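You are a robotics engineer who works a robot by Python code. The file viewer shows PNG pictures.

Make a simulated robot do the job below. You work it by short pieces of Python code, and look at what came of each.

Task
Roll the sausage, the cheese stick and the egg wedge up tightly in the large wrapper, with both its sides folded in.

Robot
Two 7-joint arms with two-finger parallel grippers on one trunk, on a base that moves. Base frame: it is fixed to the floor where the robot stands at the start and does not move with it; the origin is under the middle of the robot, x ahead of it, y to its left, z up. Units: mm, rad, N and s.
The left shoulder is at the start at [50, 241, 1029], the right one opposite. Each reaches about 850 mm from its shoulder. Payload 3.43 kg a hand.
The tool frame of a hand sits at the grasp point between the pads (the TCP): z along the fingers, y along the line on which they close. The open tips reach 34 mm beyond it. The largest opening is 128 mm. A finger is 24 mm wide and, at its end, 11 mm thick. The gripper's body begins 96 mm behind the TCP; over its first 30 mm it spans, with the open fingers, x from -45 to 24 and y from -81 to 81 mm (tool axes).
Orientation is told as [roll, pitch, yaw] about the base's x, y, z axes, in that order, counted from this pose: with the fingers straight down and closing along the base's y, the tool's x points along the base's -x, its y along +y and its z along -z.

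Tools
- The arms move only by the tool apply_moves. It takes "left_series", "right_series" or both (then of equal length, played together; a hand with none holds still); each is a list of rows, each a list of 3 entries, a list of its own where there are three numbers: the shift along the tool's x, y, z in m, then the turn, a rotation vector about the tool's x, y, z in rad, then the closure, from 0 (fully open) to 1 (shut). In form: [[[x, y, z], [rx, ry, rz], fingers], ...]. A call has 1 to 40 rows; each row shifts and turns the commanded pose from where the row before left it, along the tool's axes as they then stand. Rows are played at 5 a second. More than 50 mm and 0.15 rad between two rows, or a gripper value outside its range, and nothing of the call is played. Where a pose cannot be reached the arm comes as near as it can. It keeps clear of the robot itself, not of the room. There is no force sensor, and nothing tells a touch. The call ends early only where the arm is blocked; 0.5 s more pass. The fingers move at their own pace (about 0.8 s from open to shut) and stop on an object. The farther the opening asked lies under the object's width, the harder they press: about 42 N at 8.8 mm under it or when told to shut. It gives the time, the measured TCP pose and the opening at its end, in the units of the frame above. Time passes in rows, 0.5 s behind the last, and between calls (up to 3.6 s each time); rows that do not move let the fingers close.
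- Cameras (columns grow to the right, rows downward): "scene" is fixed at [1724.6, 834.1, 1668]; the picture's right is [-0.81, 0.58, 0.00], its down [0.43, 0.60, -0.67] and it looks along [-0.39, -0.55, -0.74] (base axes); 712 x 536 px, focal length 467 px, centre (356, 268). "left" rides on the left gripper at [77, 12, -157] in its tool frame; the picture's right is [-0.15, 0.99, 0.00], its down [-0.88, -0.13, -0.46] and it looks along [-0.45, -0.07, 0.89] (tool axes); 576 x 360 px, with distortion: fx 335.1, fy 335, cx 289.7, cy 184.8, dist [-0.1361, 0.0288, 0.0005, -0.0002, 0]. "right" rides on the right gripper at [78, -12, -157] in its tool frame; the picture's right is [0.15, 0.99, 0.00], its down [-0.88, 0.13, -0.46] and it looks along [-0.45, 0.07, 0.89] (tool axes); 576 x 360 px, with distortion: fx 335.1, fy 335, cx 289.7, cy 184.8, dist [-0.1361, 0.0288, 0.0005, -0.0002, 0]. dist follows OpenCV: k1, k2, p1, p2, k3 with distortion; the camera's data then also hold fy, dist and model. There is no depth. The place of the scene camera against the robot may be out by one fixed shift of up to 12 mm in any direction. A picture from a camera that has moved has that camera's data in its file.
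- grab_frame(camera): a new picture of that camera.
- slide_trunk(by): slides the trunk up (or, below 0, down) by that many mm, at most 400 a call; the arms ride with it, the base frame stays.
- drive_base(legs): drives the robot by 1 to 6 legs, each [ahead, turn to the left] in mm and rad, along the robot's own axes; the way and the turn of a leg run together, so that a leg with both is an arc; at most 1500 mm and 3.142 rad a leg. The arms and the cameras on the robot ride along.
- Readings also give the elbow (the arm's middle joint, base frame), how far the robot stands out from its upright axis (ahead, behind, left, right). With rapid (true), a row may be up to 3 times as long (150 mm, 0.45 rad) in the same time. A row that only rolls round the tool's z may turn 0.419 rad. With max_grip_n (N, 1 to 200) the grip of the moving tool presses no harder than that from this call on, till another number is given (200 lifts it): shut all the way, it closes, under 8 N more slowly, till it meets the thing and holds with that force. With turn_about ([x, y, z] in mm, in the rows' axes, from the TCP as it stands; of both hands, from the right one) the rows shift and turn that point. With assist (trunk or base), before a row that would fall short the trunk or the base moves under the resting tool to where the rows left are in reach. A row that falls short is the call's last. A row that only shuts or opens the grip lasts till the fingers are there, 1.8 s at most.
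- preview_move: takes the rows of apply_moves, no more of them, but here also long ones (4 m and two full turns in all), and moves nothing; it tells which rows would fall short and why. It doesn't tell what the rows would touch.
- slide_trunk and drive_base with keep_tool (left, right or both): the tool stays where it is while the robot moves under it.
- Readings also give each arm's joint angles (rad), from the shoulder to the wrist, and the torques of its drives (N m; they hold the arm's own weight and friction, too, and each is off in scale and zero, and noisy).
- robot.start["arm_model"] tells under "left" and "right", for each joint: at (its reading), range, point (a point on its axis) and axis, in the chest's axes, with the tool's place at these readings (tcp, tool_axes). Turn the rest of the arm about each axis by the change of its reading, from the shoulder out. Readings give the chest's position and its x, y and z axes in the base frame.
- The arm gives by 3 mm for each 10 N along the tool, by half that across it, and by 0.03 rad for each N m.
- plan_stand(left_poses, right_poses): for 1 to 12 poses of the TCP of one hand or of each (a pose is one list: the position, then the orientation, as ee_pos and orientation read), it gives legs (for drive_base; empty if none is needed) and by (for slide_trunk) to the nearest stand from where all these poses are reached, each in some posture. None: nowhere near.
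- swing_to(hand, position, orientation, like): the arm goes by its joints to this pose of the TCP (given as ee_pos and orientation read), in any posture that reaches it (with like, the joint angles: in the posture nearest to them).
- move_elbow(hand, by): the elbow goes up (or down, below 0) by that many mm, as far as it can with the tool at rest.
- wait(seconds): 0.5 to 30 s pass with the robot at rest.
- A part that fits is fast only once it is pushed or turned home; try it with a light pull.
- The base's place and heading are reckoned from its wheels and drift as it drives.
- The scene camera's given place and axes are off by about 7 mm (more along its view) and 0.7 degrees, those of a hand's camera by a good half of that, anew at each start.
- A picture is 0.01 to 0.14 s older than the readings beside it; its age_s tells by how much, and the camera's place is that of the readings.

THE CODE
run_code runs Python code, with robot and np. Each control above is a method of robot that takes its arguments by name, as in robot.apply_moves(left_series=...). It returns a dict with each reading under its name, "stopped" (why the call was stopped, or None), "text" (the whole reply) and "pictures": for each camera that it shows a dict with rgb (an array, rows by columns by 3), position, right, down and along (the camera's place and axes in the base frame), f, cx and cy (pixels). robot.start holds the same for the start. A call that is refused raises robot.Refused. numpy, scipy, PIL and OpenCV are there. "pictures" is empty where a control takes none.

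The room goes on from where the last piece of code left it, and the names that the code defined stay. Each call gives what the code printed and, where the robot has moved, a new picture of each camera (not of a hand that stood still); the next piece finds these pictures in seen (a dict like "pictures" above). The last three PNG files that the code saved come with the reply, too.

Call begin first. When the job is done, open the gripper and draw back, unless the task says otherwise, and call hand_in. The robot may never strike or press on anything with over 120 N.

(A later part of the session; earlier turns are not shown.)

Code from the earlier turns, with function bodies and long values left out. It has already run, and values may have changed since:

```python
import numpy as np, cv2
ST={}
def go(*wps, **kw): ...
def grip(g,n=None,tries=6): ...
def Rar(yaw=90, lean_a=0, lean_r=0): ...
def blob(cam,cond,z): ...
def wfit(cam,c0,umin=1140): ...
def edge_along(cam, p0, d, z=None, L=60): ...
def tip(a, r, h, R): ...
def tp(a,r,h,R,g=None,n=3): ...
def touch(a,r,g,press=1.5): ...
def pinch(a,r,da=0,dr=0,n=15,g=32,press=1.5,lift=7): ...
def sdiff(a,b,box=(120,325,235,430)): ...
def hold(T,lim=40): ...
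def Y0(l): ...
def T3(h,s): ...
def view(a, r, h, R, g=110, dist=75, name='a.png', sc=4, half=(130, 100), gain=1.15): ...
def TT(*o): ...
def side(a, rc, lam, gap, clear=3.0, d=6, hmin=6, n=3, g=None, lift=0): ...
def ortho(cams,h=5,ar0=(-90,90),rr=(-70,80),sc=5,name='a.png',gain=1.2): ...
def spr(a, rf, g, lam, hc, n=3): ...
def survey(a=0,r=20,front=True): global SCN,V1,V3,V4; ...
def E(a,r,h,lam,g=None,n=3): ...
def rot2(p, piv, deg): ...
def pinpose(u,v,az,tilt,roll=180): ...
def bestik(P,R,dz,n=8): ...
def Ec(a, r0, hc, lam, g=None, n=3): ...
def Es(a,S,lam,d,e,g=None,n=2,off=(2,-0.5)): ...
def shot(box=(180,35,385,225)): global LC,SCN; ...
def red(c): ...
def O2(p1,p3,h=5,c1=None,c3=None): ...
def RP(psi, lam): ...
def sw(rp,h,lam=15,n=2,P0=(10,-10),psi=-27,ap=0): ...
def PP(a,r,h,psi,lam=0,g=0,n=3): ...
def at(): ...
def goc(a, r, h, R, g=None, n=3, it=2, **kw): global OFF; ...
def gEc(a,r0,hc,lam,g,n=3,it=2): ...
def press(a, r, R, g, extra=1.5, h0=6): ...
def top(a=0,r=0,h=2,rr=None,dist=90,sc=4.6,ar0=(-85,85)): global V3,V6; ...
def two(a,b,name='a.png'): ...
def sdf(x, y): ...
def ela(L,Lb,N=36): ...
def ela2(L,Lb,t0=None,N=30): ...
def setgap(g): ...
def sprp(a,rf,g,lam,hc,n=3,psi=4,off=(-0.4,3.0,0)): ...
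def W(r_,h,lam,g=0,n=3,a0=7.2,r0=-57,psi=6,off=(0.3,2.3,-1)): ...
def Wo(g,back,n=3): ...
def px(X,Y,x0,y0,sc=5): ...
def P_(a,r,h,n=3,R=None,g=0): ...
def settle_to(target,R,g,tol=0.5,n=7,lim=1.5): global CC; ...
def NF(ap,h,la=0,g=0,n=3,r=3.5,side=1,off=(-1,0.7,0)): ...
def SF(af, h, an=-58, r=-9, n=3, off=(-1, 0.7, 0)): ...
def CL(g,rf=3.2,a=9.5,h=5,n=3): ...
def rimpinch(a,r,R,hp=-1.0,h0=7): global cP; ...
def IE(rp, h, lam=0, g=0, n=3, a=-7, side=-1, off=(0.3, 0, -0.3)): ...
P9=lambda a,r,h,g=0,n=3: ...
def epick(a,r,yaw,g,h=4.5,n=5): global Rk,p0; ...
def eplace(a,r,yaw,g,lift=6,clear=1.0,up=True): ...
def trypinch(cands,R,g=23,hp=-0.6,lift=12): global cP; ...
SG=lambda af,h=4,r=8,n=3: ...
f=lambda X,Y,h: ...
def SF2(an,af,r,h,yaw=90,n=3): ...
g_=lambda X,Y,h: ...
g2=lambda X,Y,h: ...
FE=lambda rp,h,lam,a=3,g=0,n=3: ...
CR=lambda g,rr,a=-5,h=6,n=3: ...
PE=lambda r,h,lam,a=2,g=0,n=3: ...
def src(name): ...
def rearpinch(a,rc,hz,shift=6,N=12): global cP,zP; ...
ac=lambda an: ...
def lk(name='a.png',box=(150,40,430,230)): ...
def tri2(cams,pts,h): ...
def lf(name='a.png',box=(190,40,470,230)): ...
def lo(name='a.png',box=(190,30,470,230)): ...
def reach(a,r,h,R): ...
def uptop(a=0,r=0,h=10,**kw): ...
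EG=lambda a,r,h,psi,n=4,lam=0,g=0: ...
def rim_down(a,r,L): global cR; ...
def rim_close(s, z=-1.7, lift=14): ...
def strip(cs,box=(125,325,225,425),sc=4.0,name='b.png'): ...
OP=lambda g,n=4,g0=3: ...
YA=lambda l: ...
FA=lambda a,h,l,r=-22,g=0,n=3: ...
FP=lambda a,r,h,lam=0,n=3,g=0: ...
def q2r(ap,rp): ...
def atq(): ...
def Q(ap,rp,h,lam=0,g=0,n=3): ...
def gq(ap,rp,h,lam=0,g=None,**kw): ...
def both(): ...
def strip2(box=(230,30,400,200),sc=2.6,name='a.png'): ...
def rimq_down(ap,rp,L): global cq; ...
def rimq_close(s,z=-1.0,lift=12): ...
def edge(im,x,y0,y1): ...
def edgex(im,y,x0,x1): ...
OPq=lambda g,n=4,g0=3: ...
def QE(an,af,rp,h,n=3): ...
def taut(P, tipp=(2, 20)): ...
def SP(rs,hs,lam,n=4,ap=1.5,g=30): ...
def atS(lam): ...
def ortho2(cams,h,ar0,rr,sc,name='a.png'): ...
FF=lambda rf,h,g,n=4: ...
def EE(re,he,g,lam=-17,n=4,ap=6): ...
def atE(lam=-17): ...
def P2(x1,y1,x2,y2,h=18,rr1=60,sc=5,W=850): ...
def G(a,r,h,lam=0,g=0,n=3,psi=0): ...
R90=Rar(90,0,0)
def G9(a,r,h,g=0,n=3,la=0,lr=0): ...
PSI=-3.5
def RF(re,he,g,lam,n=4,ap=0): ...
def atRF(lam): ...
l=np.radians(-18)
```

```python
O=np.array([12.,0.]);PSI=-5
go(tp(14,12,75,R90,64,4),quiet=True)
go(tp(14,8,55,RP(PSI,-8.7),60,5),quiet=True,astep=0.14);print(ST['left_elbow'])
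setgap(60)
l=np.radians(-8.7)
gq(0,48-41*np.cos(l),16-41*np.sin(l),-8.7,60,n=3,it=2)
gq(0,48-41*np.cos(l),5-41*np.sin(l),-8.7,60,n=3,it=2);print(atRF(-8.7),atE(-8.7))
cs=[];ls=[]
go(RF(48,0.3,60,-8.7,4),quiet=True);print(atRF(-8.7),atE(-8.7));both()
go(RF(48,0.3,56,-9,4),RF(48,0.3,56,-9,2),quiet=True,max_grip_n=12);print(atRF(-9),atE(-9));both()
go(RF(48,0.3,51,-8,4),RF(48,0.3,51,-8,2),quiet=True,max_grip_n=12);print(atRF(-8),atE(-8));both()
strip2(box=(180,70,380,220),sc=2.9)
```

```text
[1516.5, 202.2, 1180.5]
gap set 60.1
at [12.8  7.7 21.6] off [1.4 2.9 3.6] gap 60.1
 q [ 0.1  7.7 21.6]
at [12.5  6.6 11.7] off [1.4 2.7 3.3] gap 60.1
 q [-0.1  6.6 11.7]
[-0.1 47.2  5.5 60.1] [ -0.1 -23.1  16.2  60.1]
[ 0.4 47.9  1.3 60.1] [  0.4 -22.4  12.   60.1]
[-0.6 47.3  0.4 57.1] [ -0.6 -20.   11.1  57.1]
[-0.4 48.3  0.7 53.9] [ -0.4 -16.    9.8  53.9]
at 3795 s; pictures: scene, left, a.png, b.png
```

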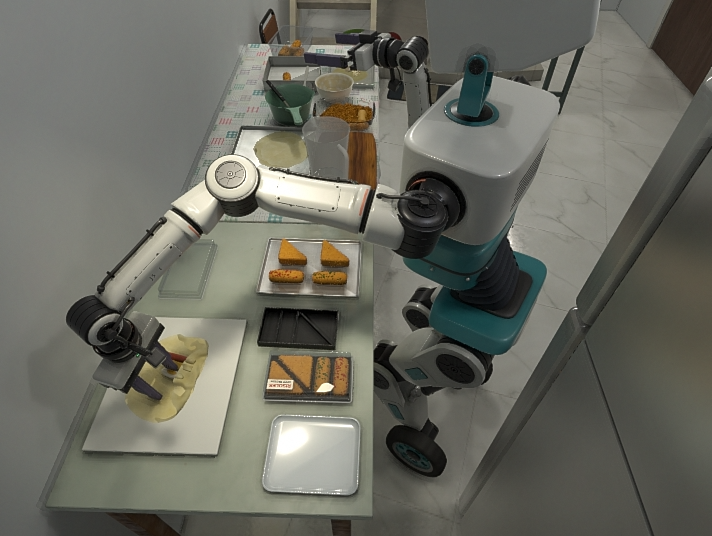

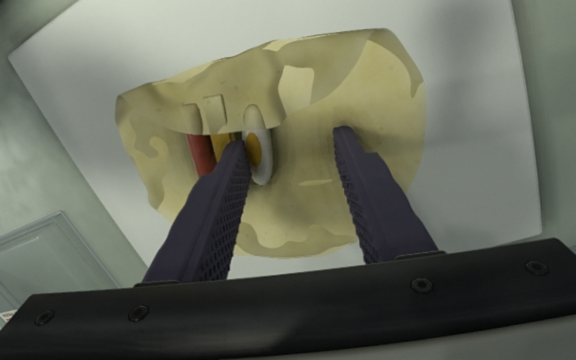

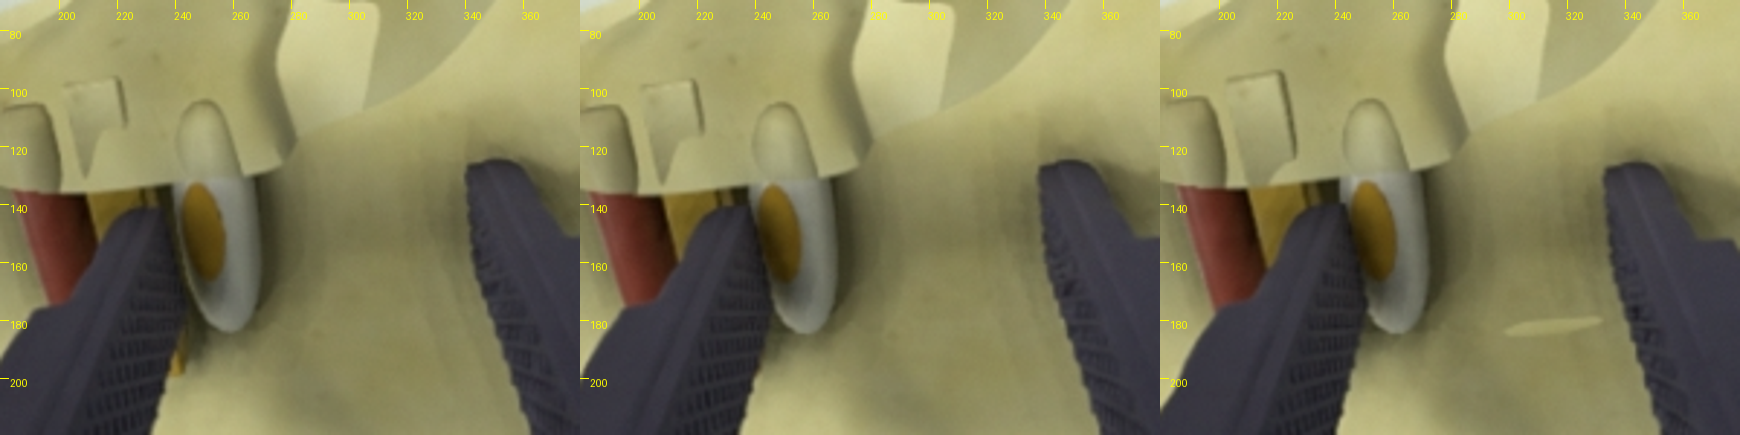

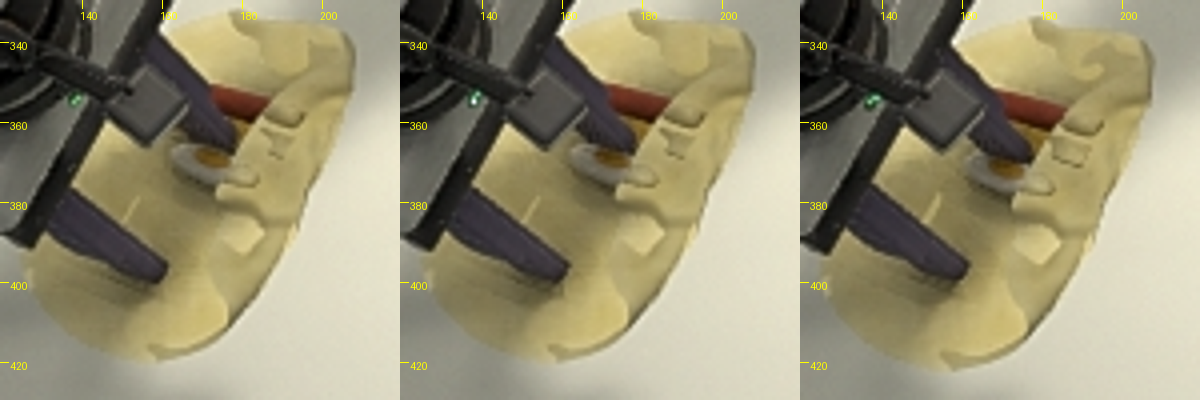

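```python
cs=[];ls=[]
go(RF(48,-1.5,54,-11.5,4),RF(48,-1.5,54,-11.5,2),quiet=True,max_grip_n=30);print(atRF(-11.5),atE(-11.5));both()
go(RF(48,-1.5,49,-12,4),RF(48,-1.5,49,-12,2),quiet=True,max_grip_n=30);print(atRF(-12),atE(-12));both()
go(RF(48,-1.5,44,-12,4),RF(48,-1.5,44,-12,2),quiet=True,max_grip_n=30);print(atRF(-12),atE(-12));both()
strip2(box=(180,70,380,220),sc=2.9)
```

```text
[-1.  48.1  0.3 53.7] [ -1.  -15.3  13.2  53.7]
[-0.6 47.1  0.1 49.1] [ -0.6 -11.7  12.6  49.1]
[-0.8 47.   1.6 44.5] [-0.8 -7.3 13.1 44.5]
at 3800 s; pictures: scene, left, a.png, b.png
```

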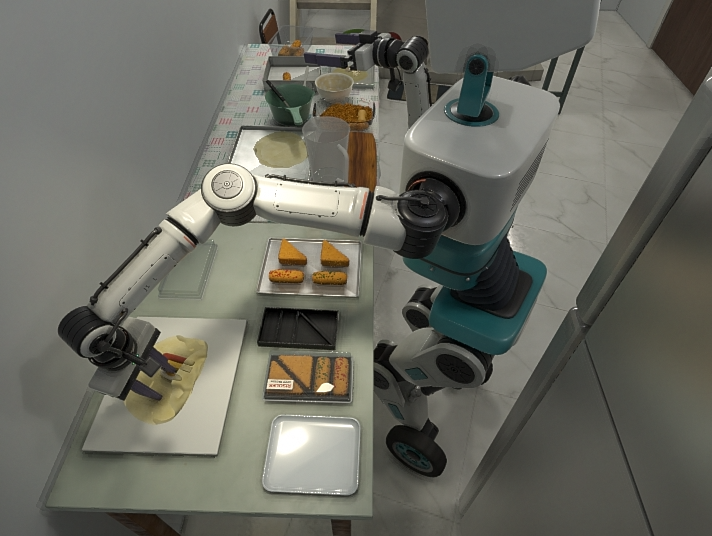

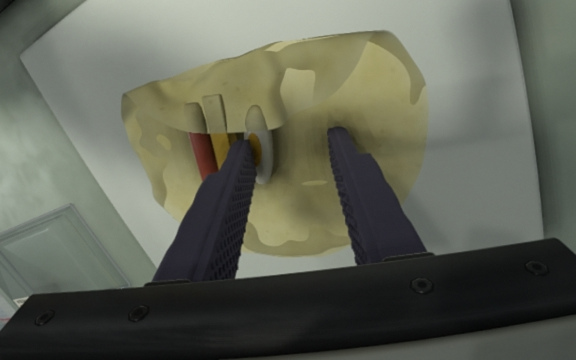

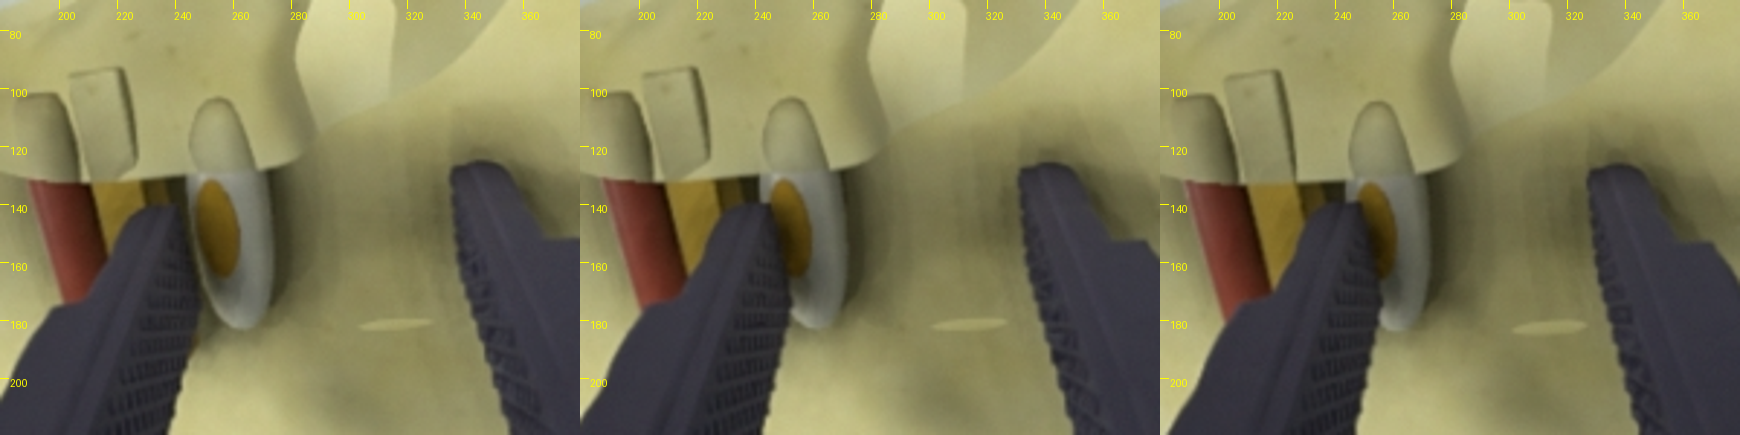

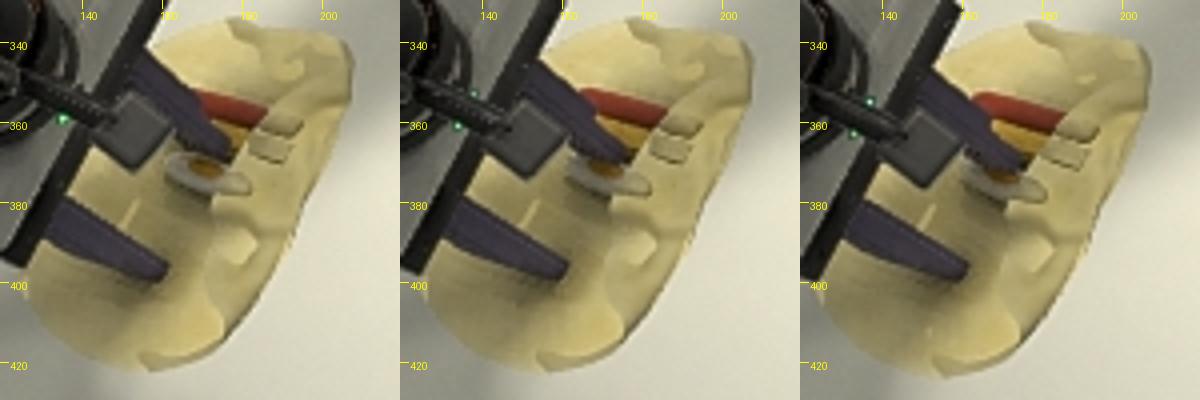

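```python
cs=[];ls=[]
go(EE(-8,24,44,-12,3,0),quiet=True,max_grip_n=200)
go(EE(-11,24,23,-17,5,0),quiet=True);setgap(23)
l=np.radians(-17)
gq(0,-11.5+11.5*np.cos(l),17+11.5*np.sin(l),-17,23,n=3,it=2);print(atE(-17));both()
go(EE(-11.5,11,23,-17,4,0),quiet=True);print(atE(-17),atRF(-17));both()
strip2(box=(220,70,380,220),sc=4.5)
```

```text
gap set 23.6
at [12.1  0.2 14. ] off [1.3 1.4 3.8] gap 23.6
 q [ 0.1  0.2 14. ]
[  0.1 -11.1  17.4  23.6]
[ -0.2 -11.2  10.6  23.6] [-0.2 21.9  0.5 23.6]
at 3805 s; pictures: scene, left, a.png, b.png
```

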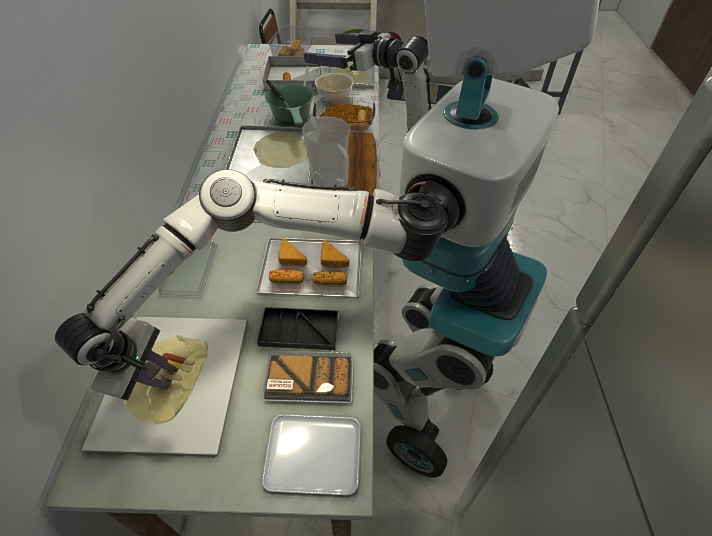

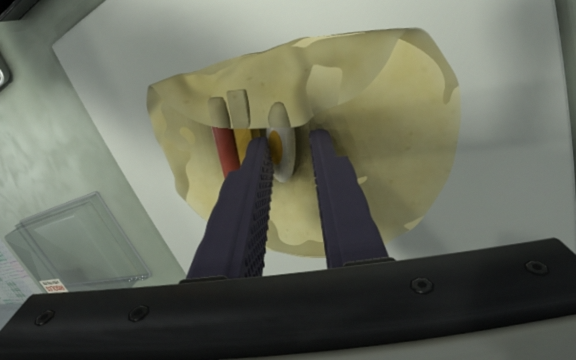

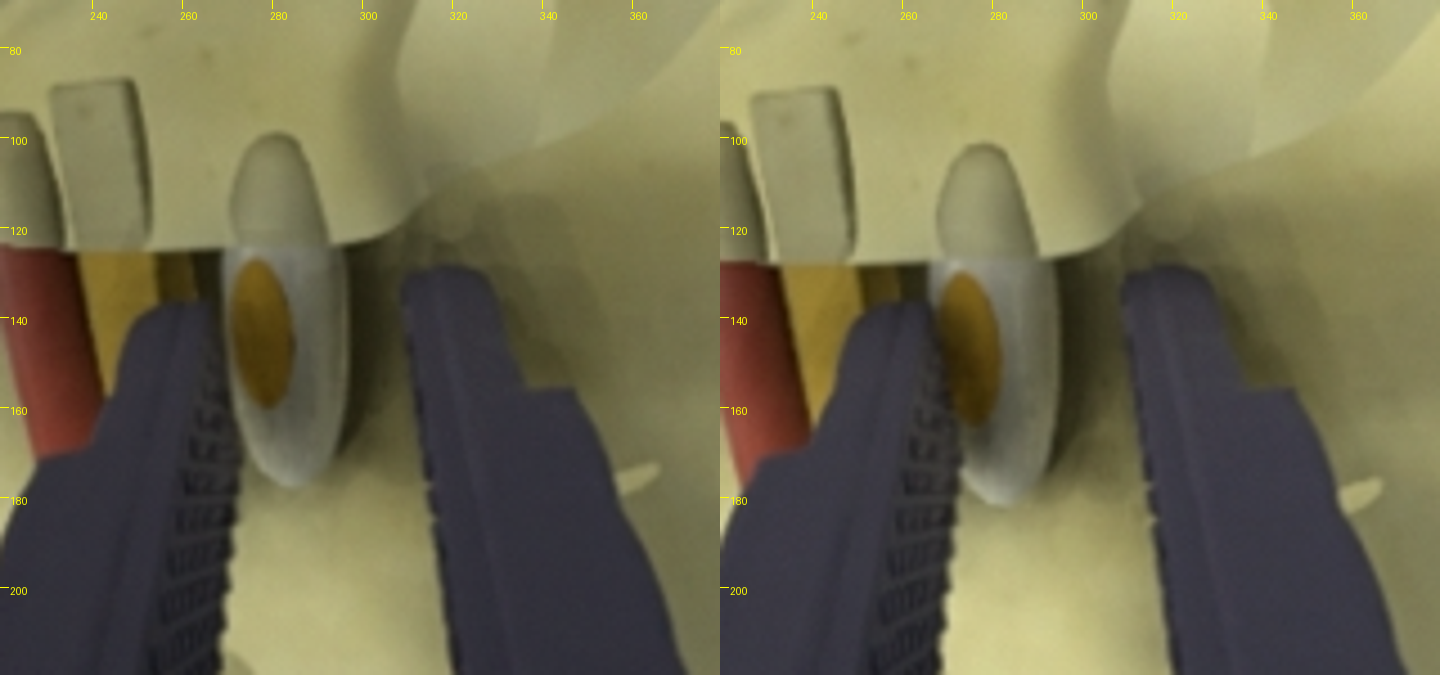

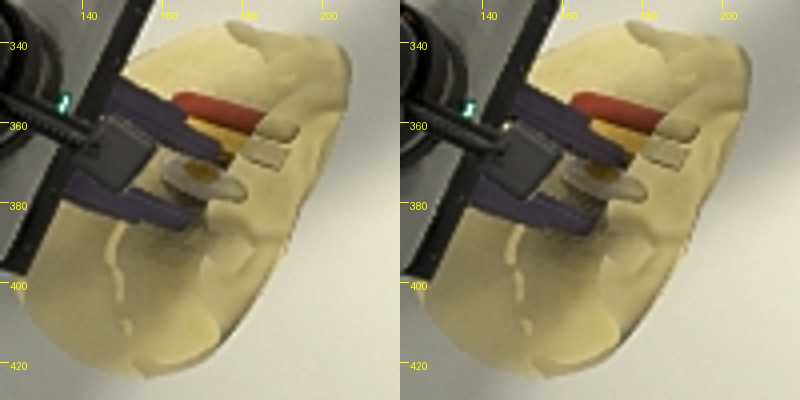

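```python
cs=[];ls=[]
go(EE(-11.5,11,17,-20,5,0),EE(-11.5,11,13,-20,3,0),EE(-11.5,11,13,-20,4,0),quiet=True,max_grip_n=4);print(atE(-20));both()
grip(0,4);print(atE(-20));both()
def QC(rp,h,lam,n=4,ap=0): return Q(ap,rp,h,lam,0,n)
p=atq();go(QC(p[1]+2,p[2]+3,-20),quiet=True);print(atq(),ST['left_finger_gap']);both()
strip2(box=(220,70,380,220),sc=3.6)
```

```text
[  1.  -10.6  10.8  11.7]
gap 0.0
[ 0.4 -3.8 10.2  0. ]
[ 1.6 -1.9 11.6] 0.0
at 3813 s; pictures: scene, left, a.png, b.png
```

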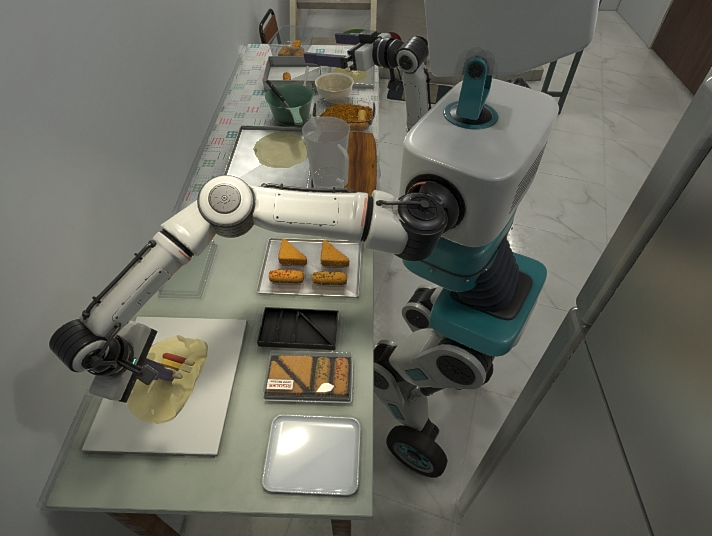

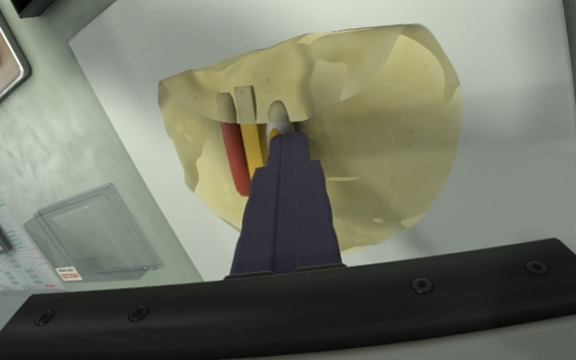

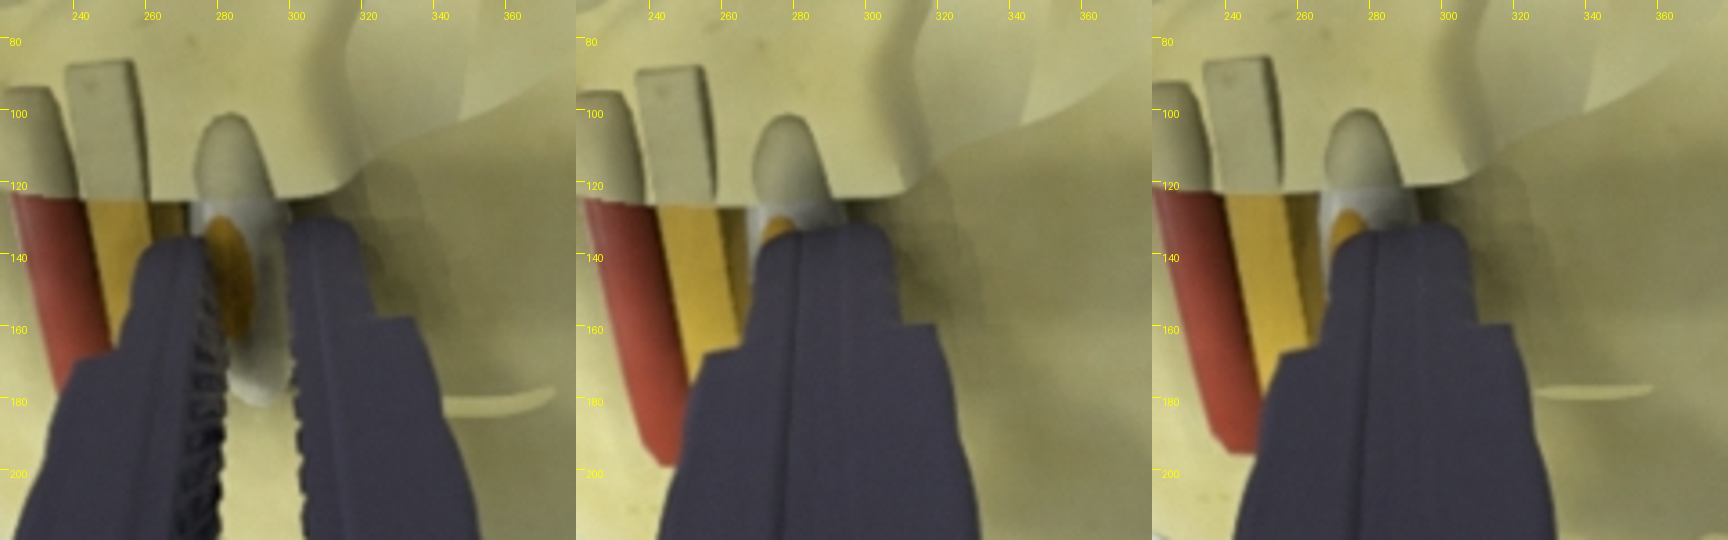

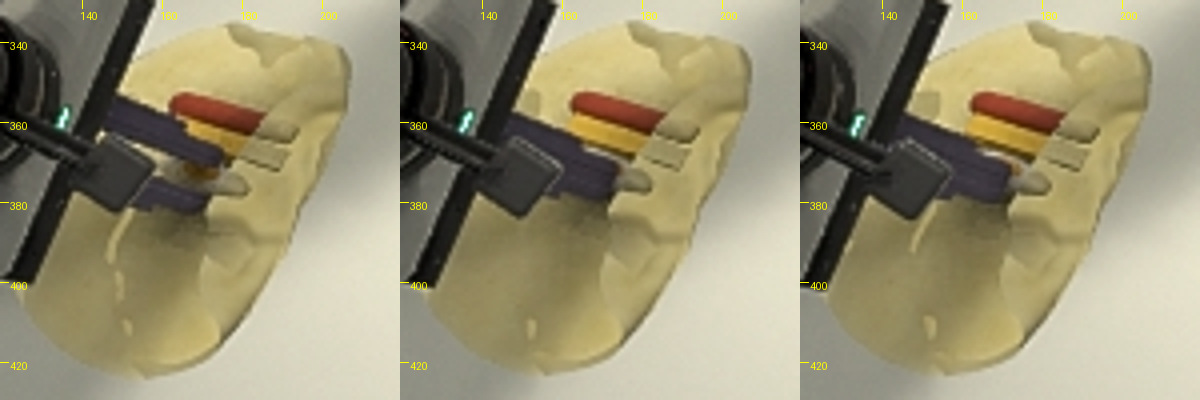

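```python
go(QC(-2,45,-15,5),quiet=True,max_grip_n=200)
uptop(15,-15,h=9,rr=(-70,25),ar0=(-55,65),sc=7.2)
```

```text
at 3820 s; pictures: scene, left, a.png
```

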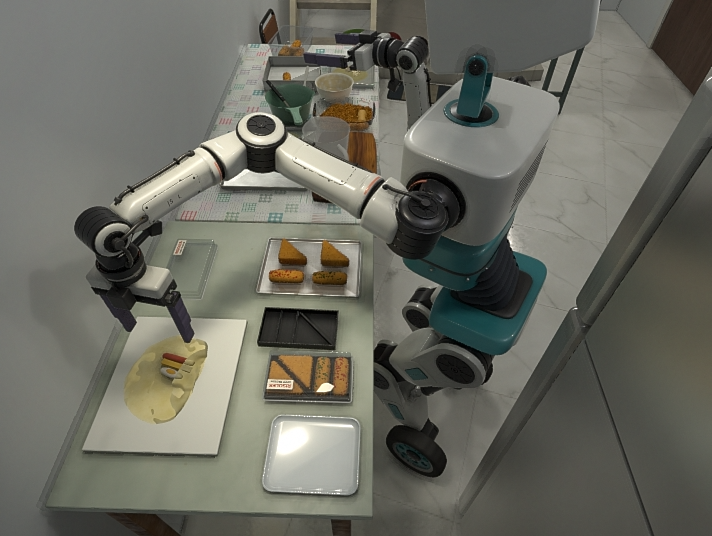

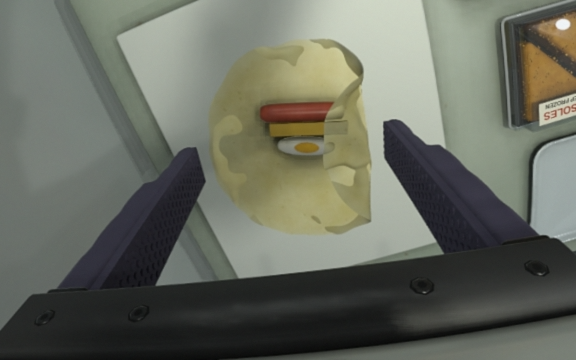

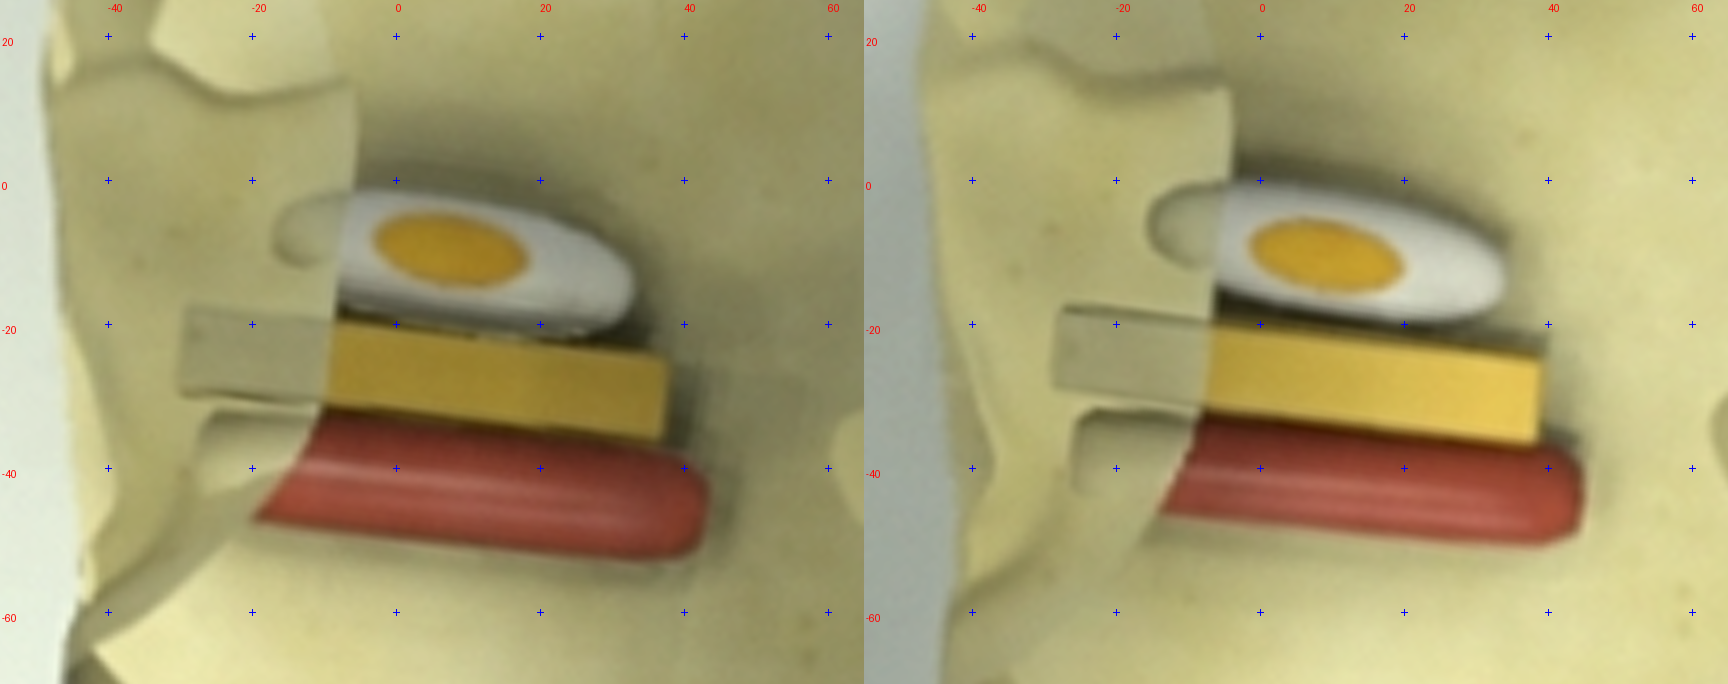

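```python
O=np.array([36.,-24.2]);PSI=-6
def FF(re,he,g,lam,n=4,ap=0):
    l=np.radians(lam);d=g/2+11;return Q(ap,re+d*np.cos(l),he+d*np.sin(l),lam,g,n)
def atFF(lam):
    l=np.radians(lam);p=atq();g=ST['left_finger_gap'];d=g/2+11
    return np.round([p[0],p[1]-d*np.cos(l),p[2]-d*np.sin(l),g,p[1]+g/2*np.cos(l),p[2]+g/2*np.sin(l)],1)
go(tp(34,-50,75,R90,58,4),quiet=True)
go(tp(34,-48,55,RP(PSI,7.5),54,5),quiet=True,astep=0.14);print(ST['left_elbow'])
setgap(54)
l=np.radians(7.5)
gq(0,-62+38*np.cos(l),16+38*np.sin(l),7.5,54,n=3,it=2)
gq(0,-62+38*np.cos(l),6+38*np.sin(l),7.5,54,n=3,it=2);print(atFF(7.5))
cs=[];ls=[];both()
go(FF(-62,-1,54,7.5,4),quiet=True);print(atFF(7.5));both()
go(FF(-62,-1,48,7.5,4),FF(-62,-1,48,7.5,2),quiet=True,max_grip_n=20);print(atFF(7.5));both()
strip2(box=(230,30,390,190),sc=3.6)
```

```text
[1417.5, 132.7, 1169.8]
gap set 54.1
at [ 34.2 -48.8  20.3] off [1.4 2.9 2.3] gap 54.1
 q [  0.8 -24.7  20.3]
at [ 34.2 -47.4  12.9] off [0.9 3.8 4.6] gap 54.1
 q [  0.6 -23.3  12.9]
[  0.6 -61.    7.9  54.1   3.5  16.4]
[  0.5 -63.4   0.5  54.    1.1   9. ]
[ -0.1 -62.7  -0.9  47.9  -4.3   6.8]
at 3831 s; pictures: scene, left, a.png, b.png
```

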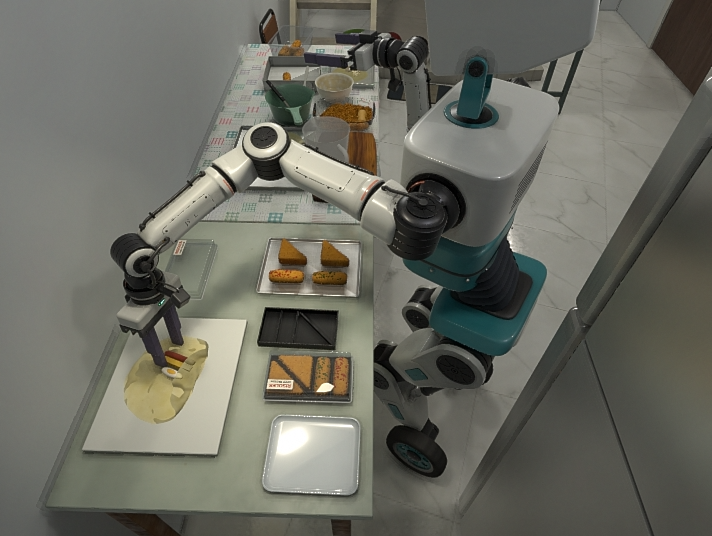

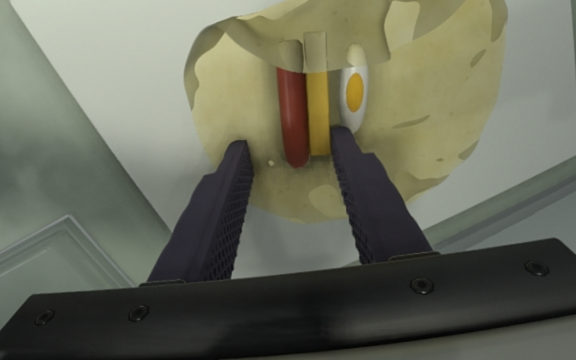

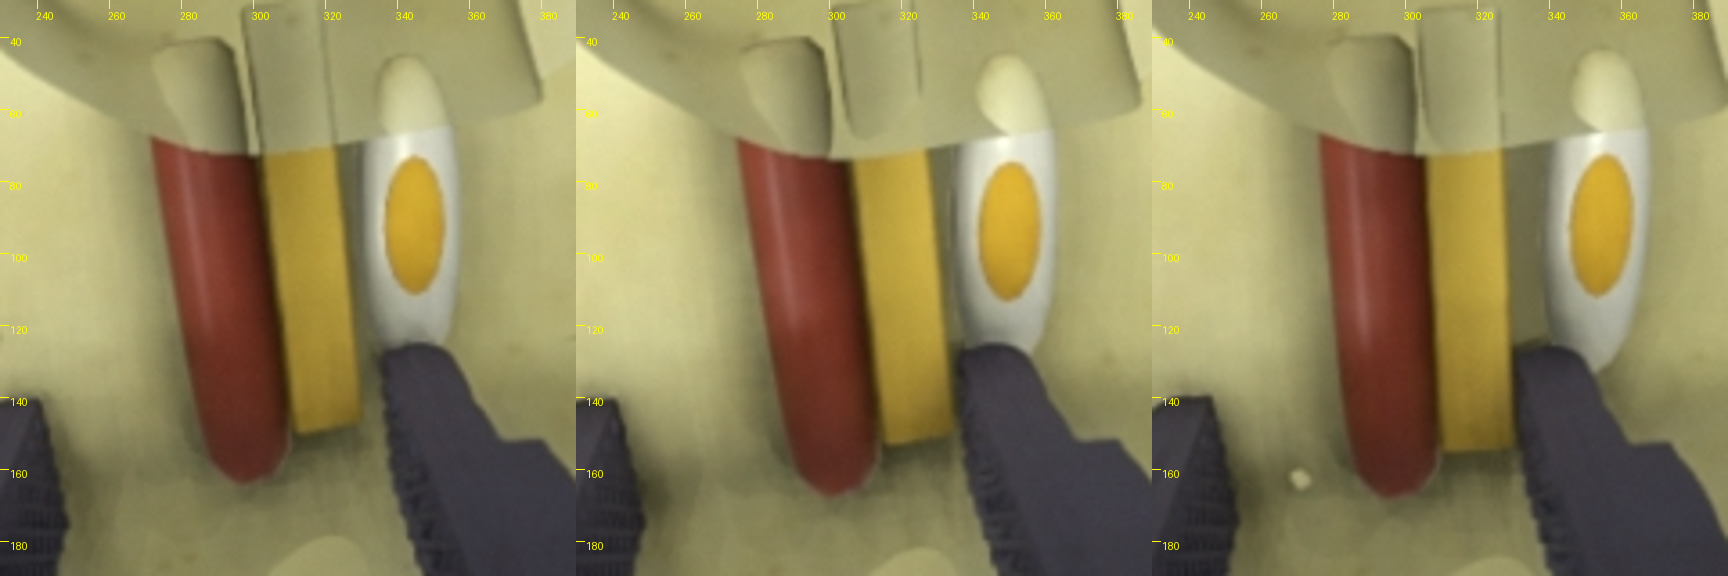

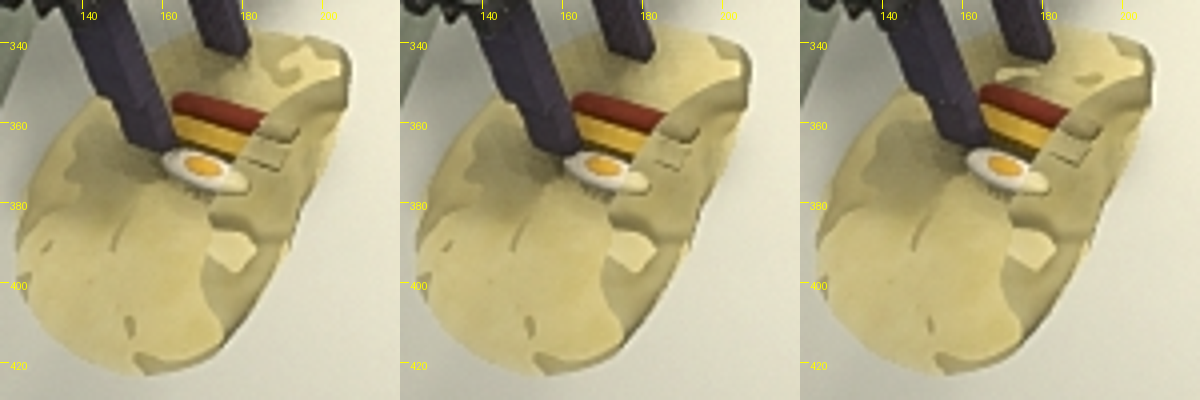

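```python
cs=[];ls=[]
go(FF(-62,-1,42,7.5,4),FF(-62,-1,42,7.5,2),quiet=True,max_grip_n=20);print(atFF(7.5));both()
go(FF(-61,14,44,7.5,4),quiet=True,max_grip_n=200);both()
strip2(box=(230,30,390,190),sc=3.6,name='c.png')
uptop(15,-20,h=9,rr=(-70,25),ar0=(-55,65),sc=7.2)
```

```text
[ -0.4 -62.9   0.3  41.6 -10.8   7.2]
at 3841 s; pictures: scene, left, c.png, b.png, a.png
```

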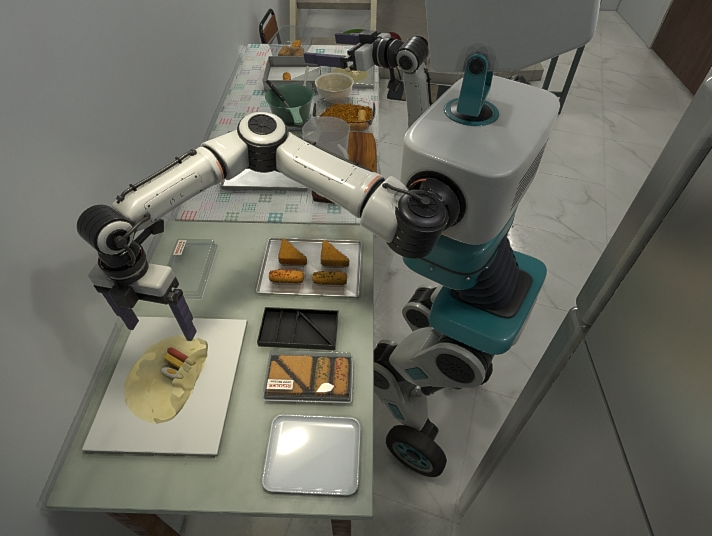

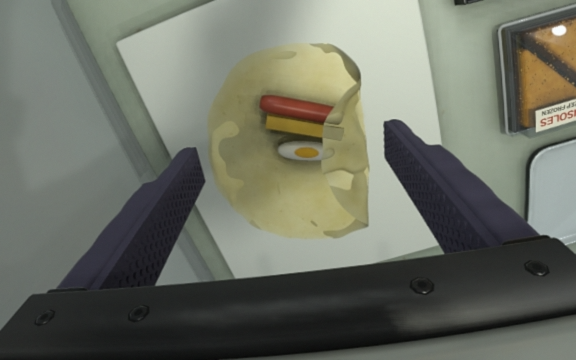

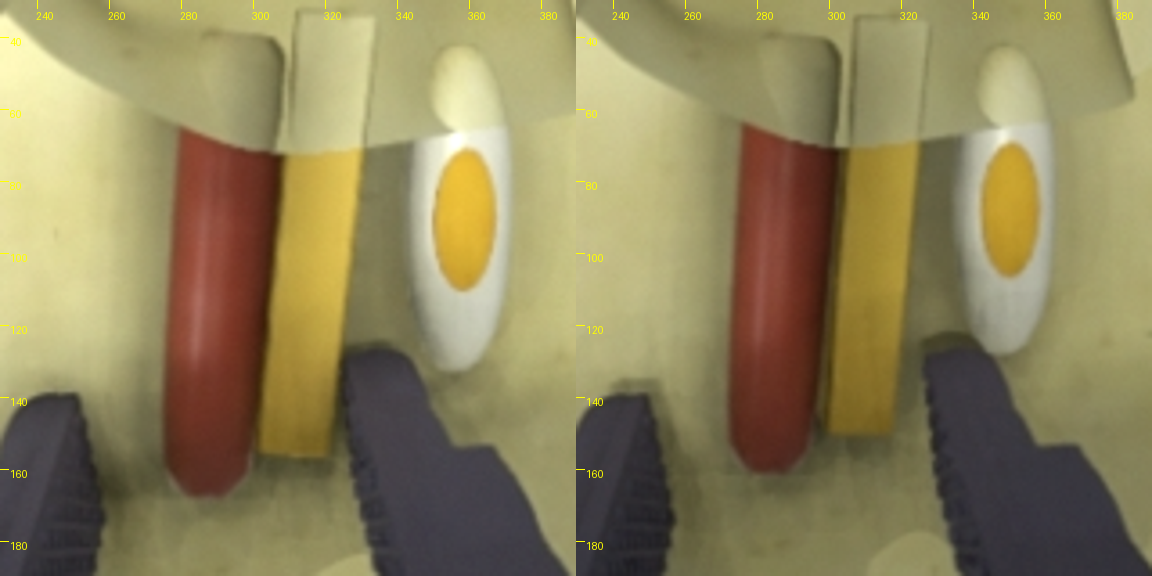

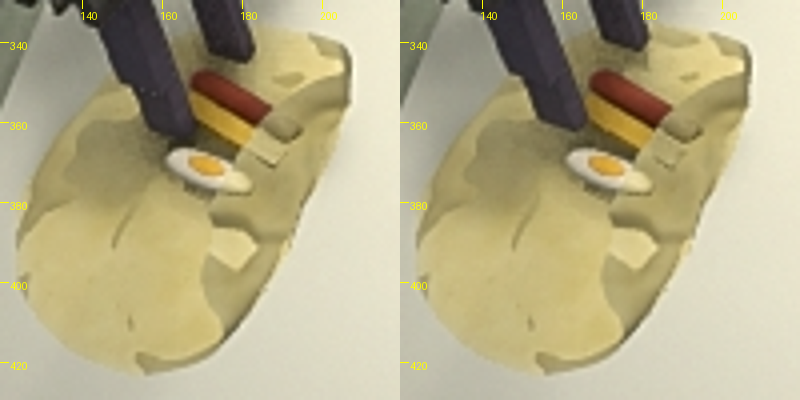

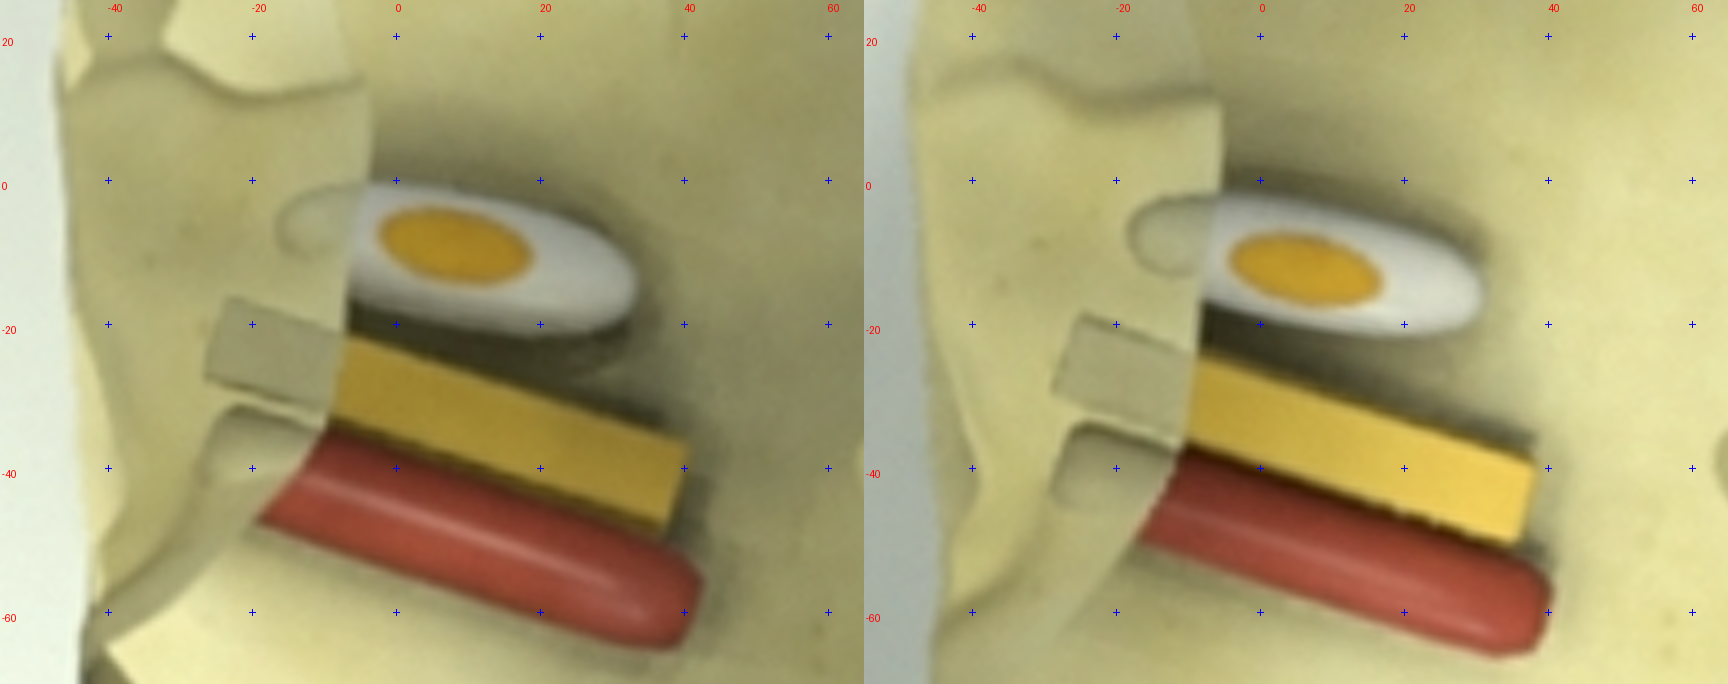

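```python
O=np.array([30.,-34.]);PSI=-14
go(tp(38,5,75,R90,58,4),quiet=True)
go(tp(38,4,55,RP(PSI,-3),55,5),quiet=True,astep=0.14);print(ST['left_elbow'])
setgap(55)
l=np.radians(-3)
gq(0,77.5-38.5*np.cos(l),24-38.5*np.sin(l),-3,55,n=3,it=2)
gq(0,77.5-38.5*np.cos(l),12-38.5*np.sin(l),-3,55,n=3,it=2);print(atRF(-3),atE(-3))
cs=[];ls=[];both()
go(RF(77.5,4,55,-3,3),RF(77.5,-1,55,-3,3),quiet=True);print(atRF(-3),atE(-3));both()
strip2(box=(170,30,330,190),sc=4.5)
```

```text
[1500.3, 184.6, 1168.6]
gap set 55.4
at [39.   3.2 25.8] off [1.3 1.3 3.5] gap 55.4
 q [-0.3 38.3 25.8]
at [39.6  4.  13.6] off [1.5 1.4 3.1] gap 55.4
 q [ 0.1 39.2 13.6]
[ 0.1 77.8 11.6 55.4] [ 0.1 11.5 15.  55.4]
[-0.5 78.5  0.2 55.6] [-0.5 12.   3.7 55.6]
at 3850 s; pictures: scene, left, a.png, b.png
```

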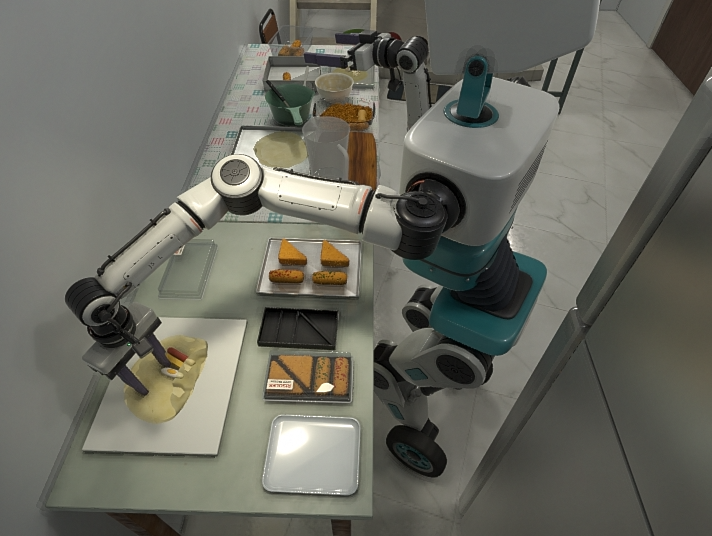

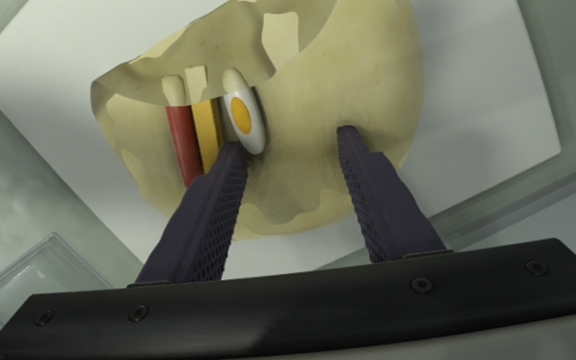

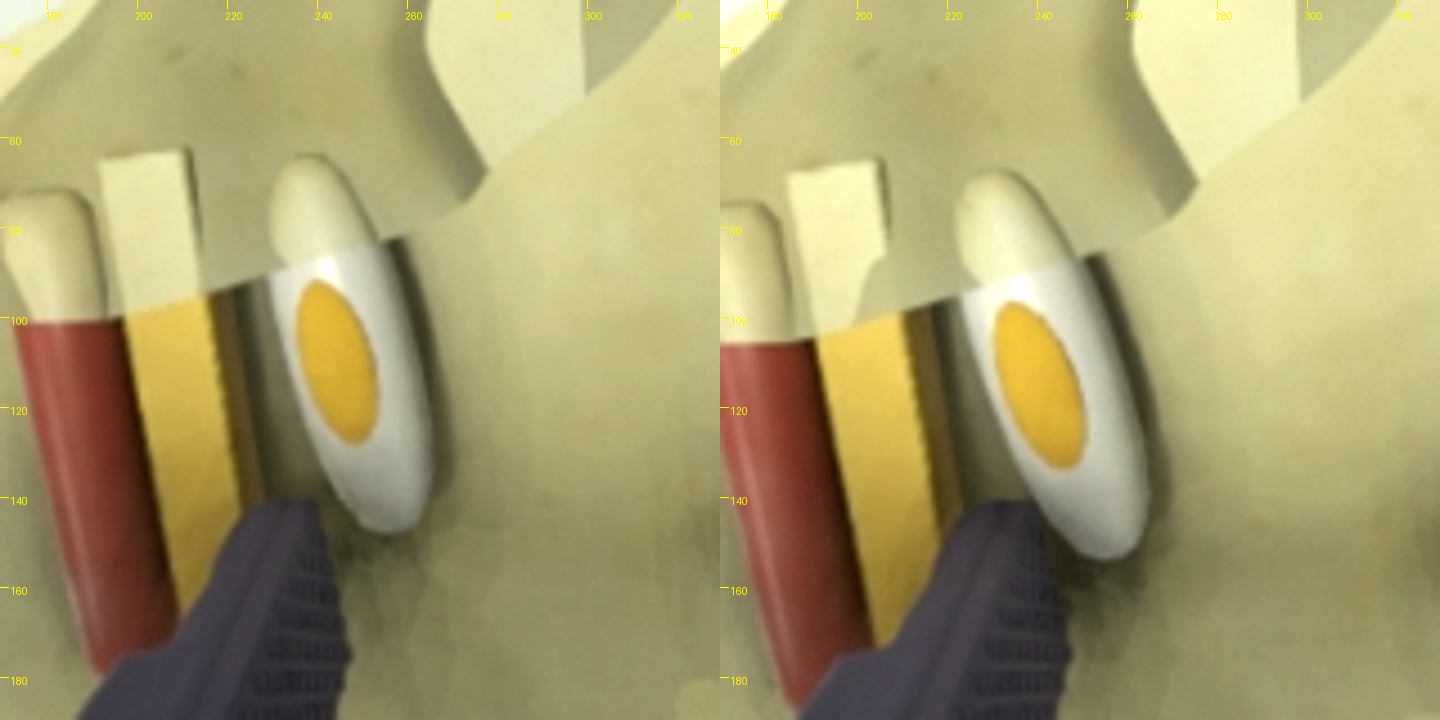

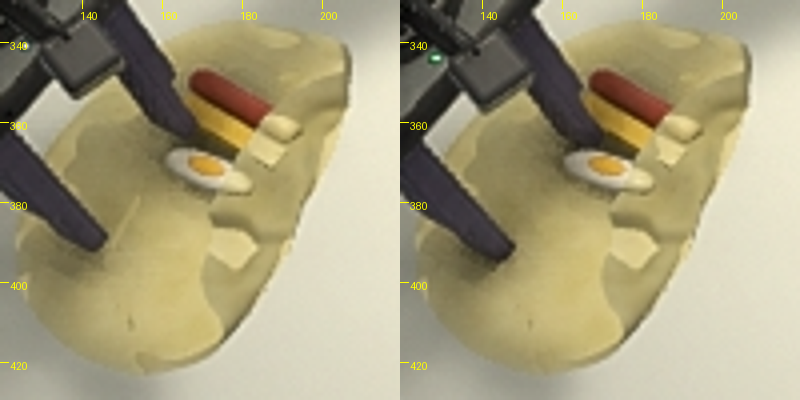

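```python
cs=[];ls=[]
go(RF(77.5,-1,48,-3,4),RF(77.5,-1,48,-3,2),quiet=True,max_grip_n=20);print(atRF(-3),atE(-3));both()
go(RF(77.5,2.5,48,-3,2),RF(73,2.5,48,-2,2),RF(73,2.5,48,-2,4,-9),RF(73,-1,48,-3,3,-9),quiet=True);print(atRF(-3),atE(-3));both()
strip2(box=(190,50,350,210),sc=4.5)
```

```text
[-1.1 77.1  0.6 48.4] [-1.1 17.7  3.7 48.4]
[-7.7 74.7  0.7 48.4] [-7.7 15.3  3.8 48.4]
at 3854 s; pictures: scene, left, a.png, b.png
```

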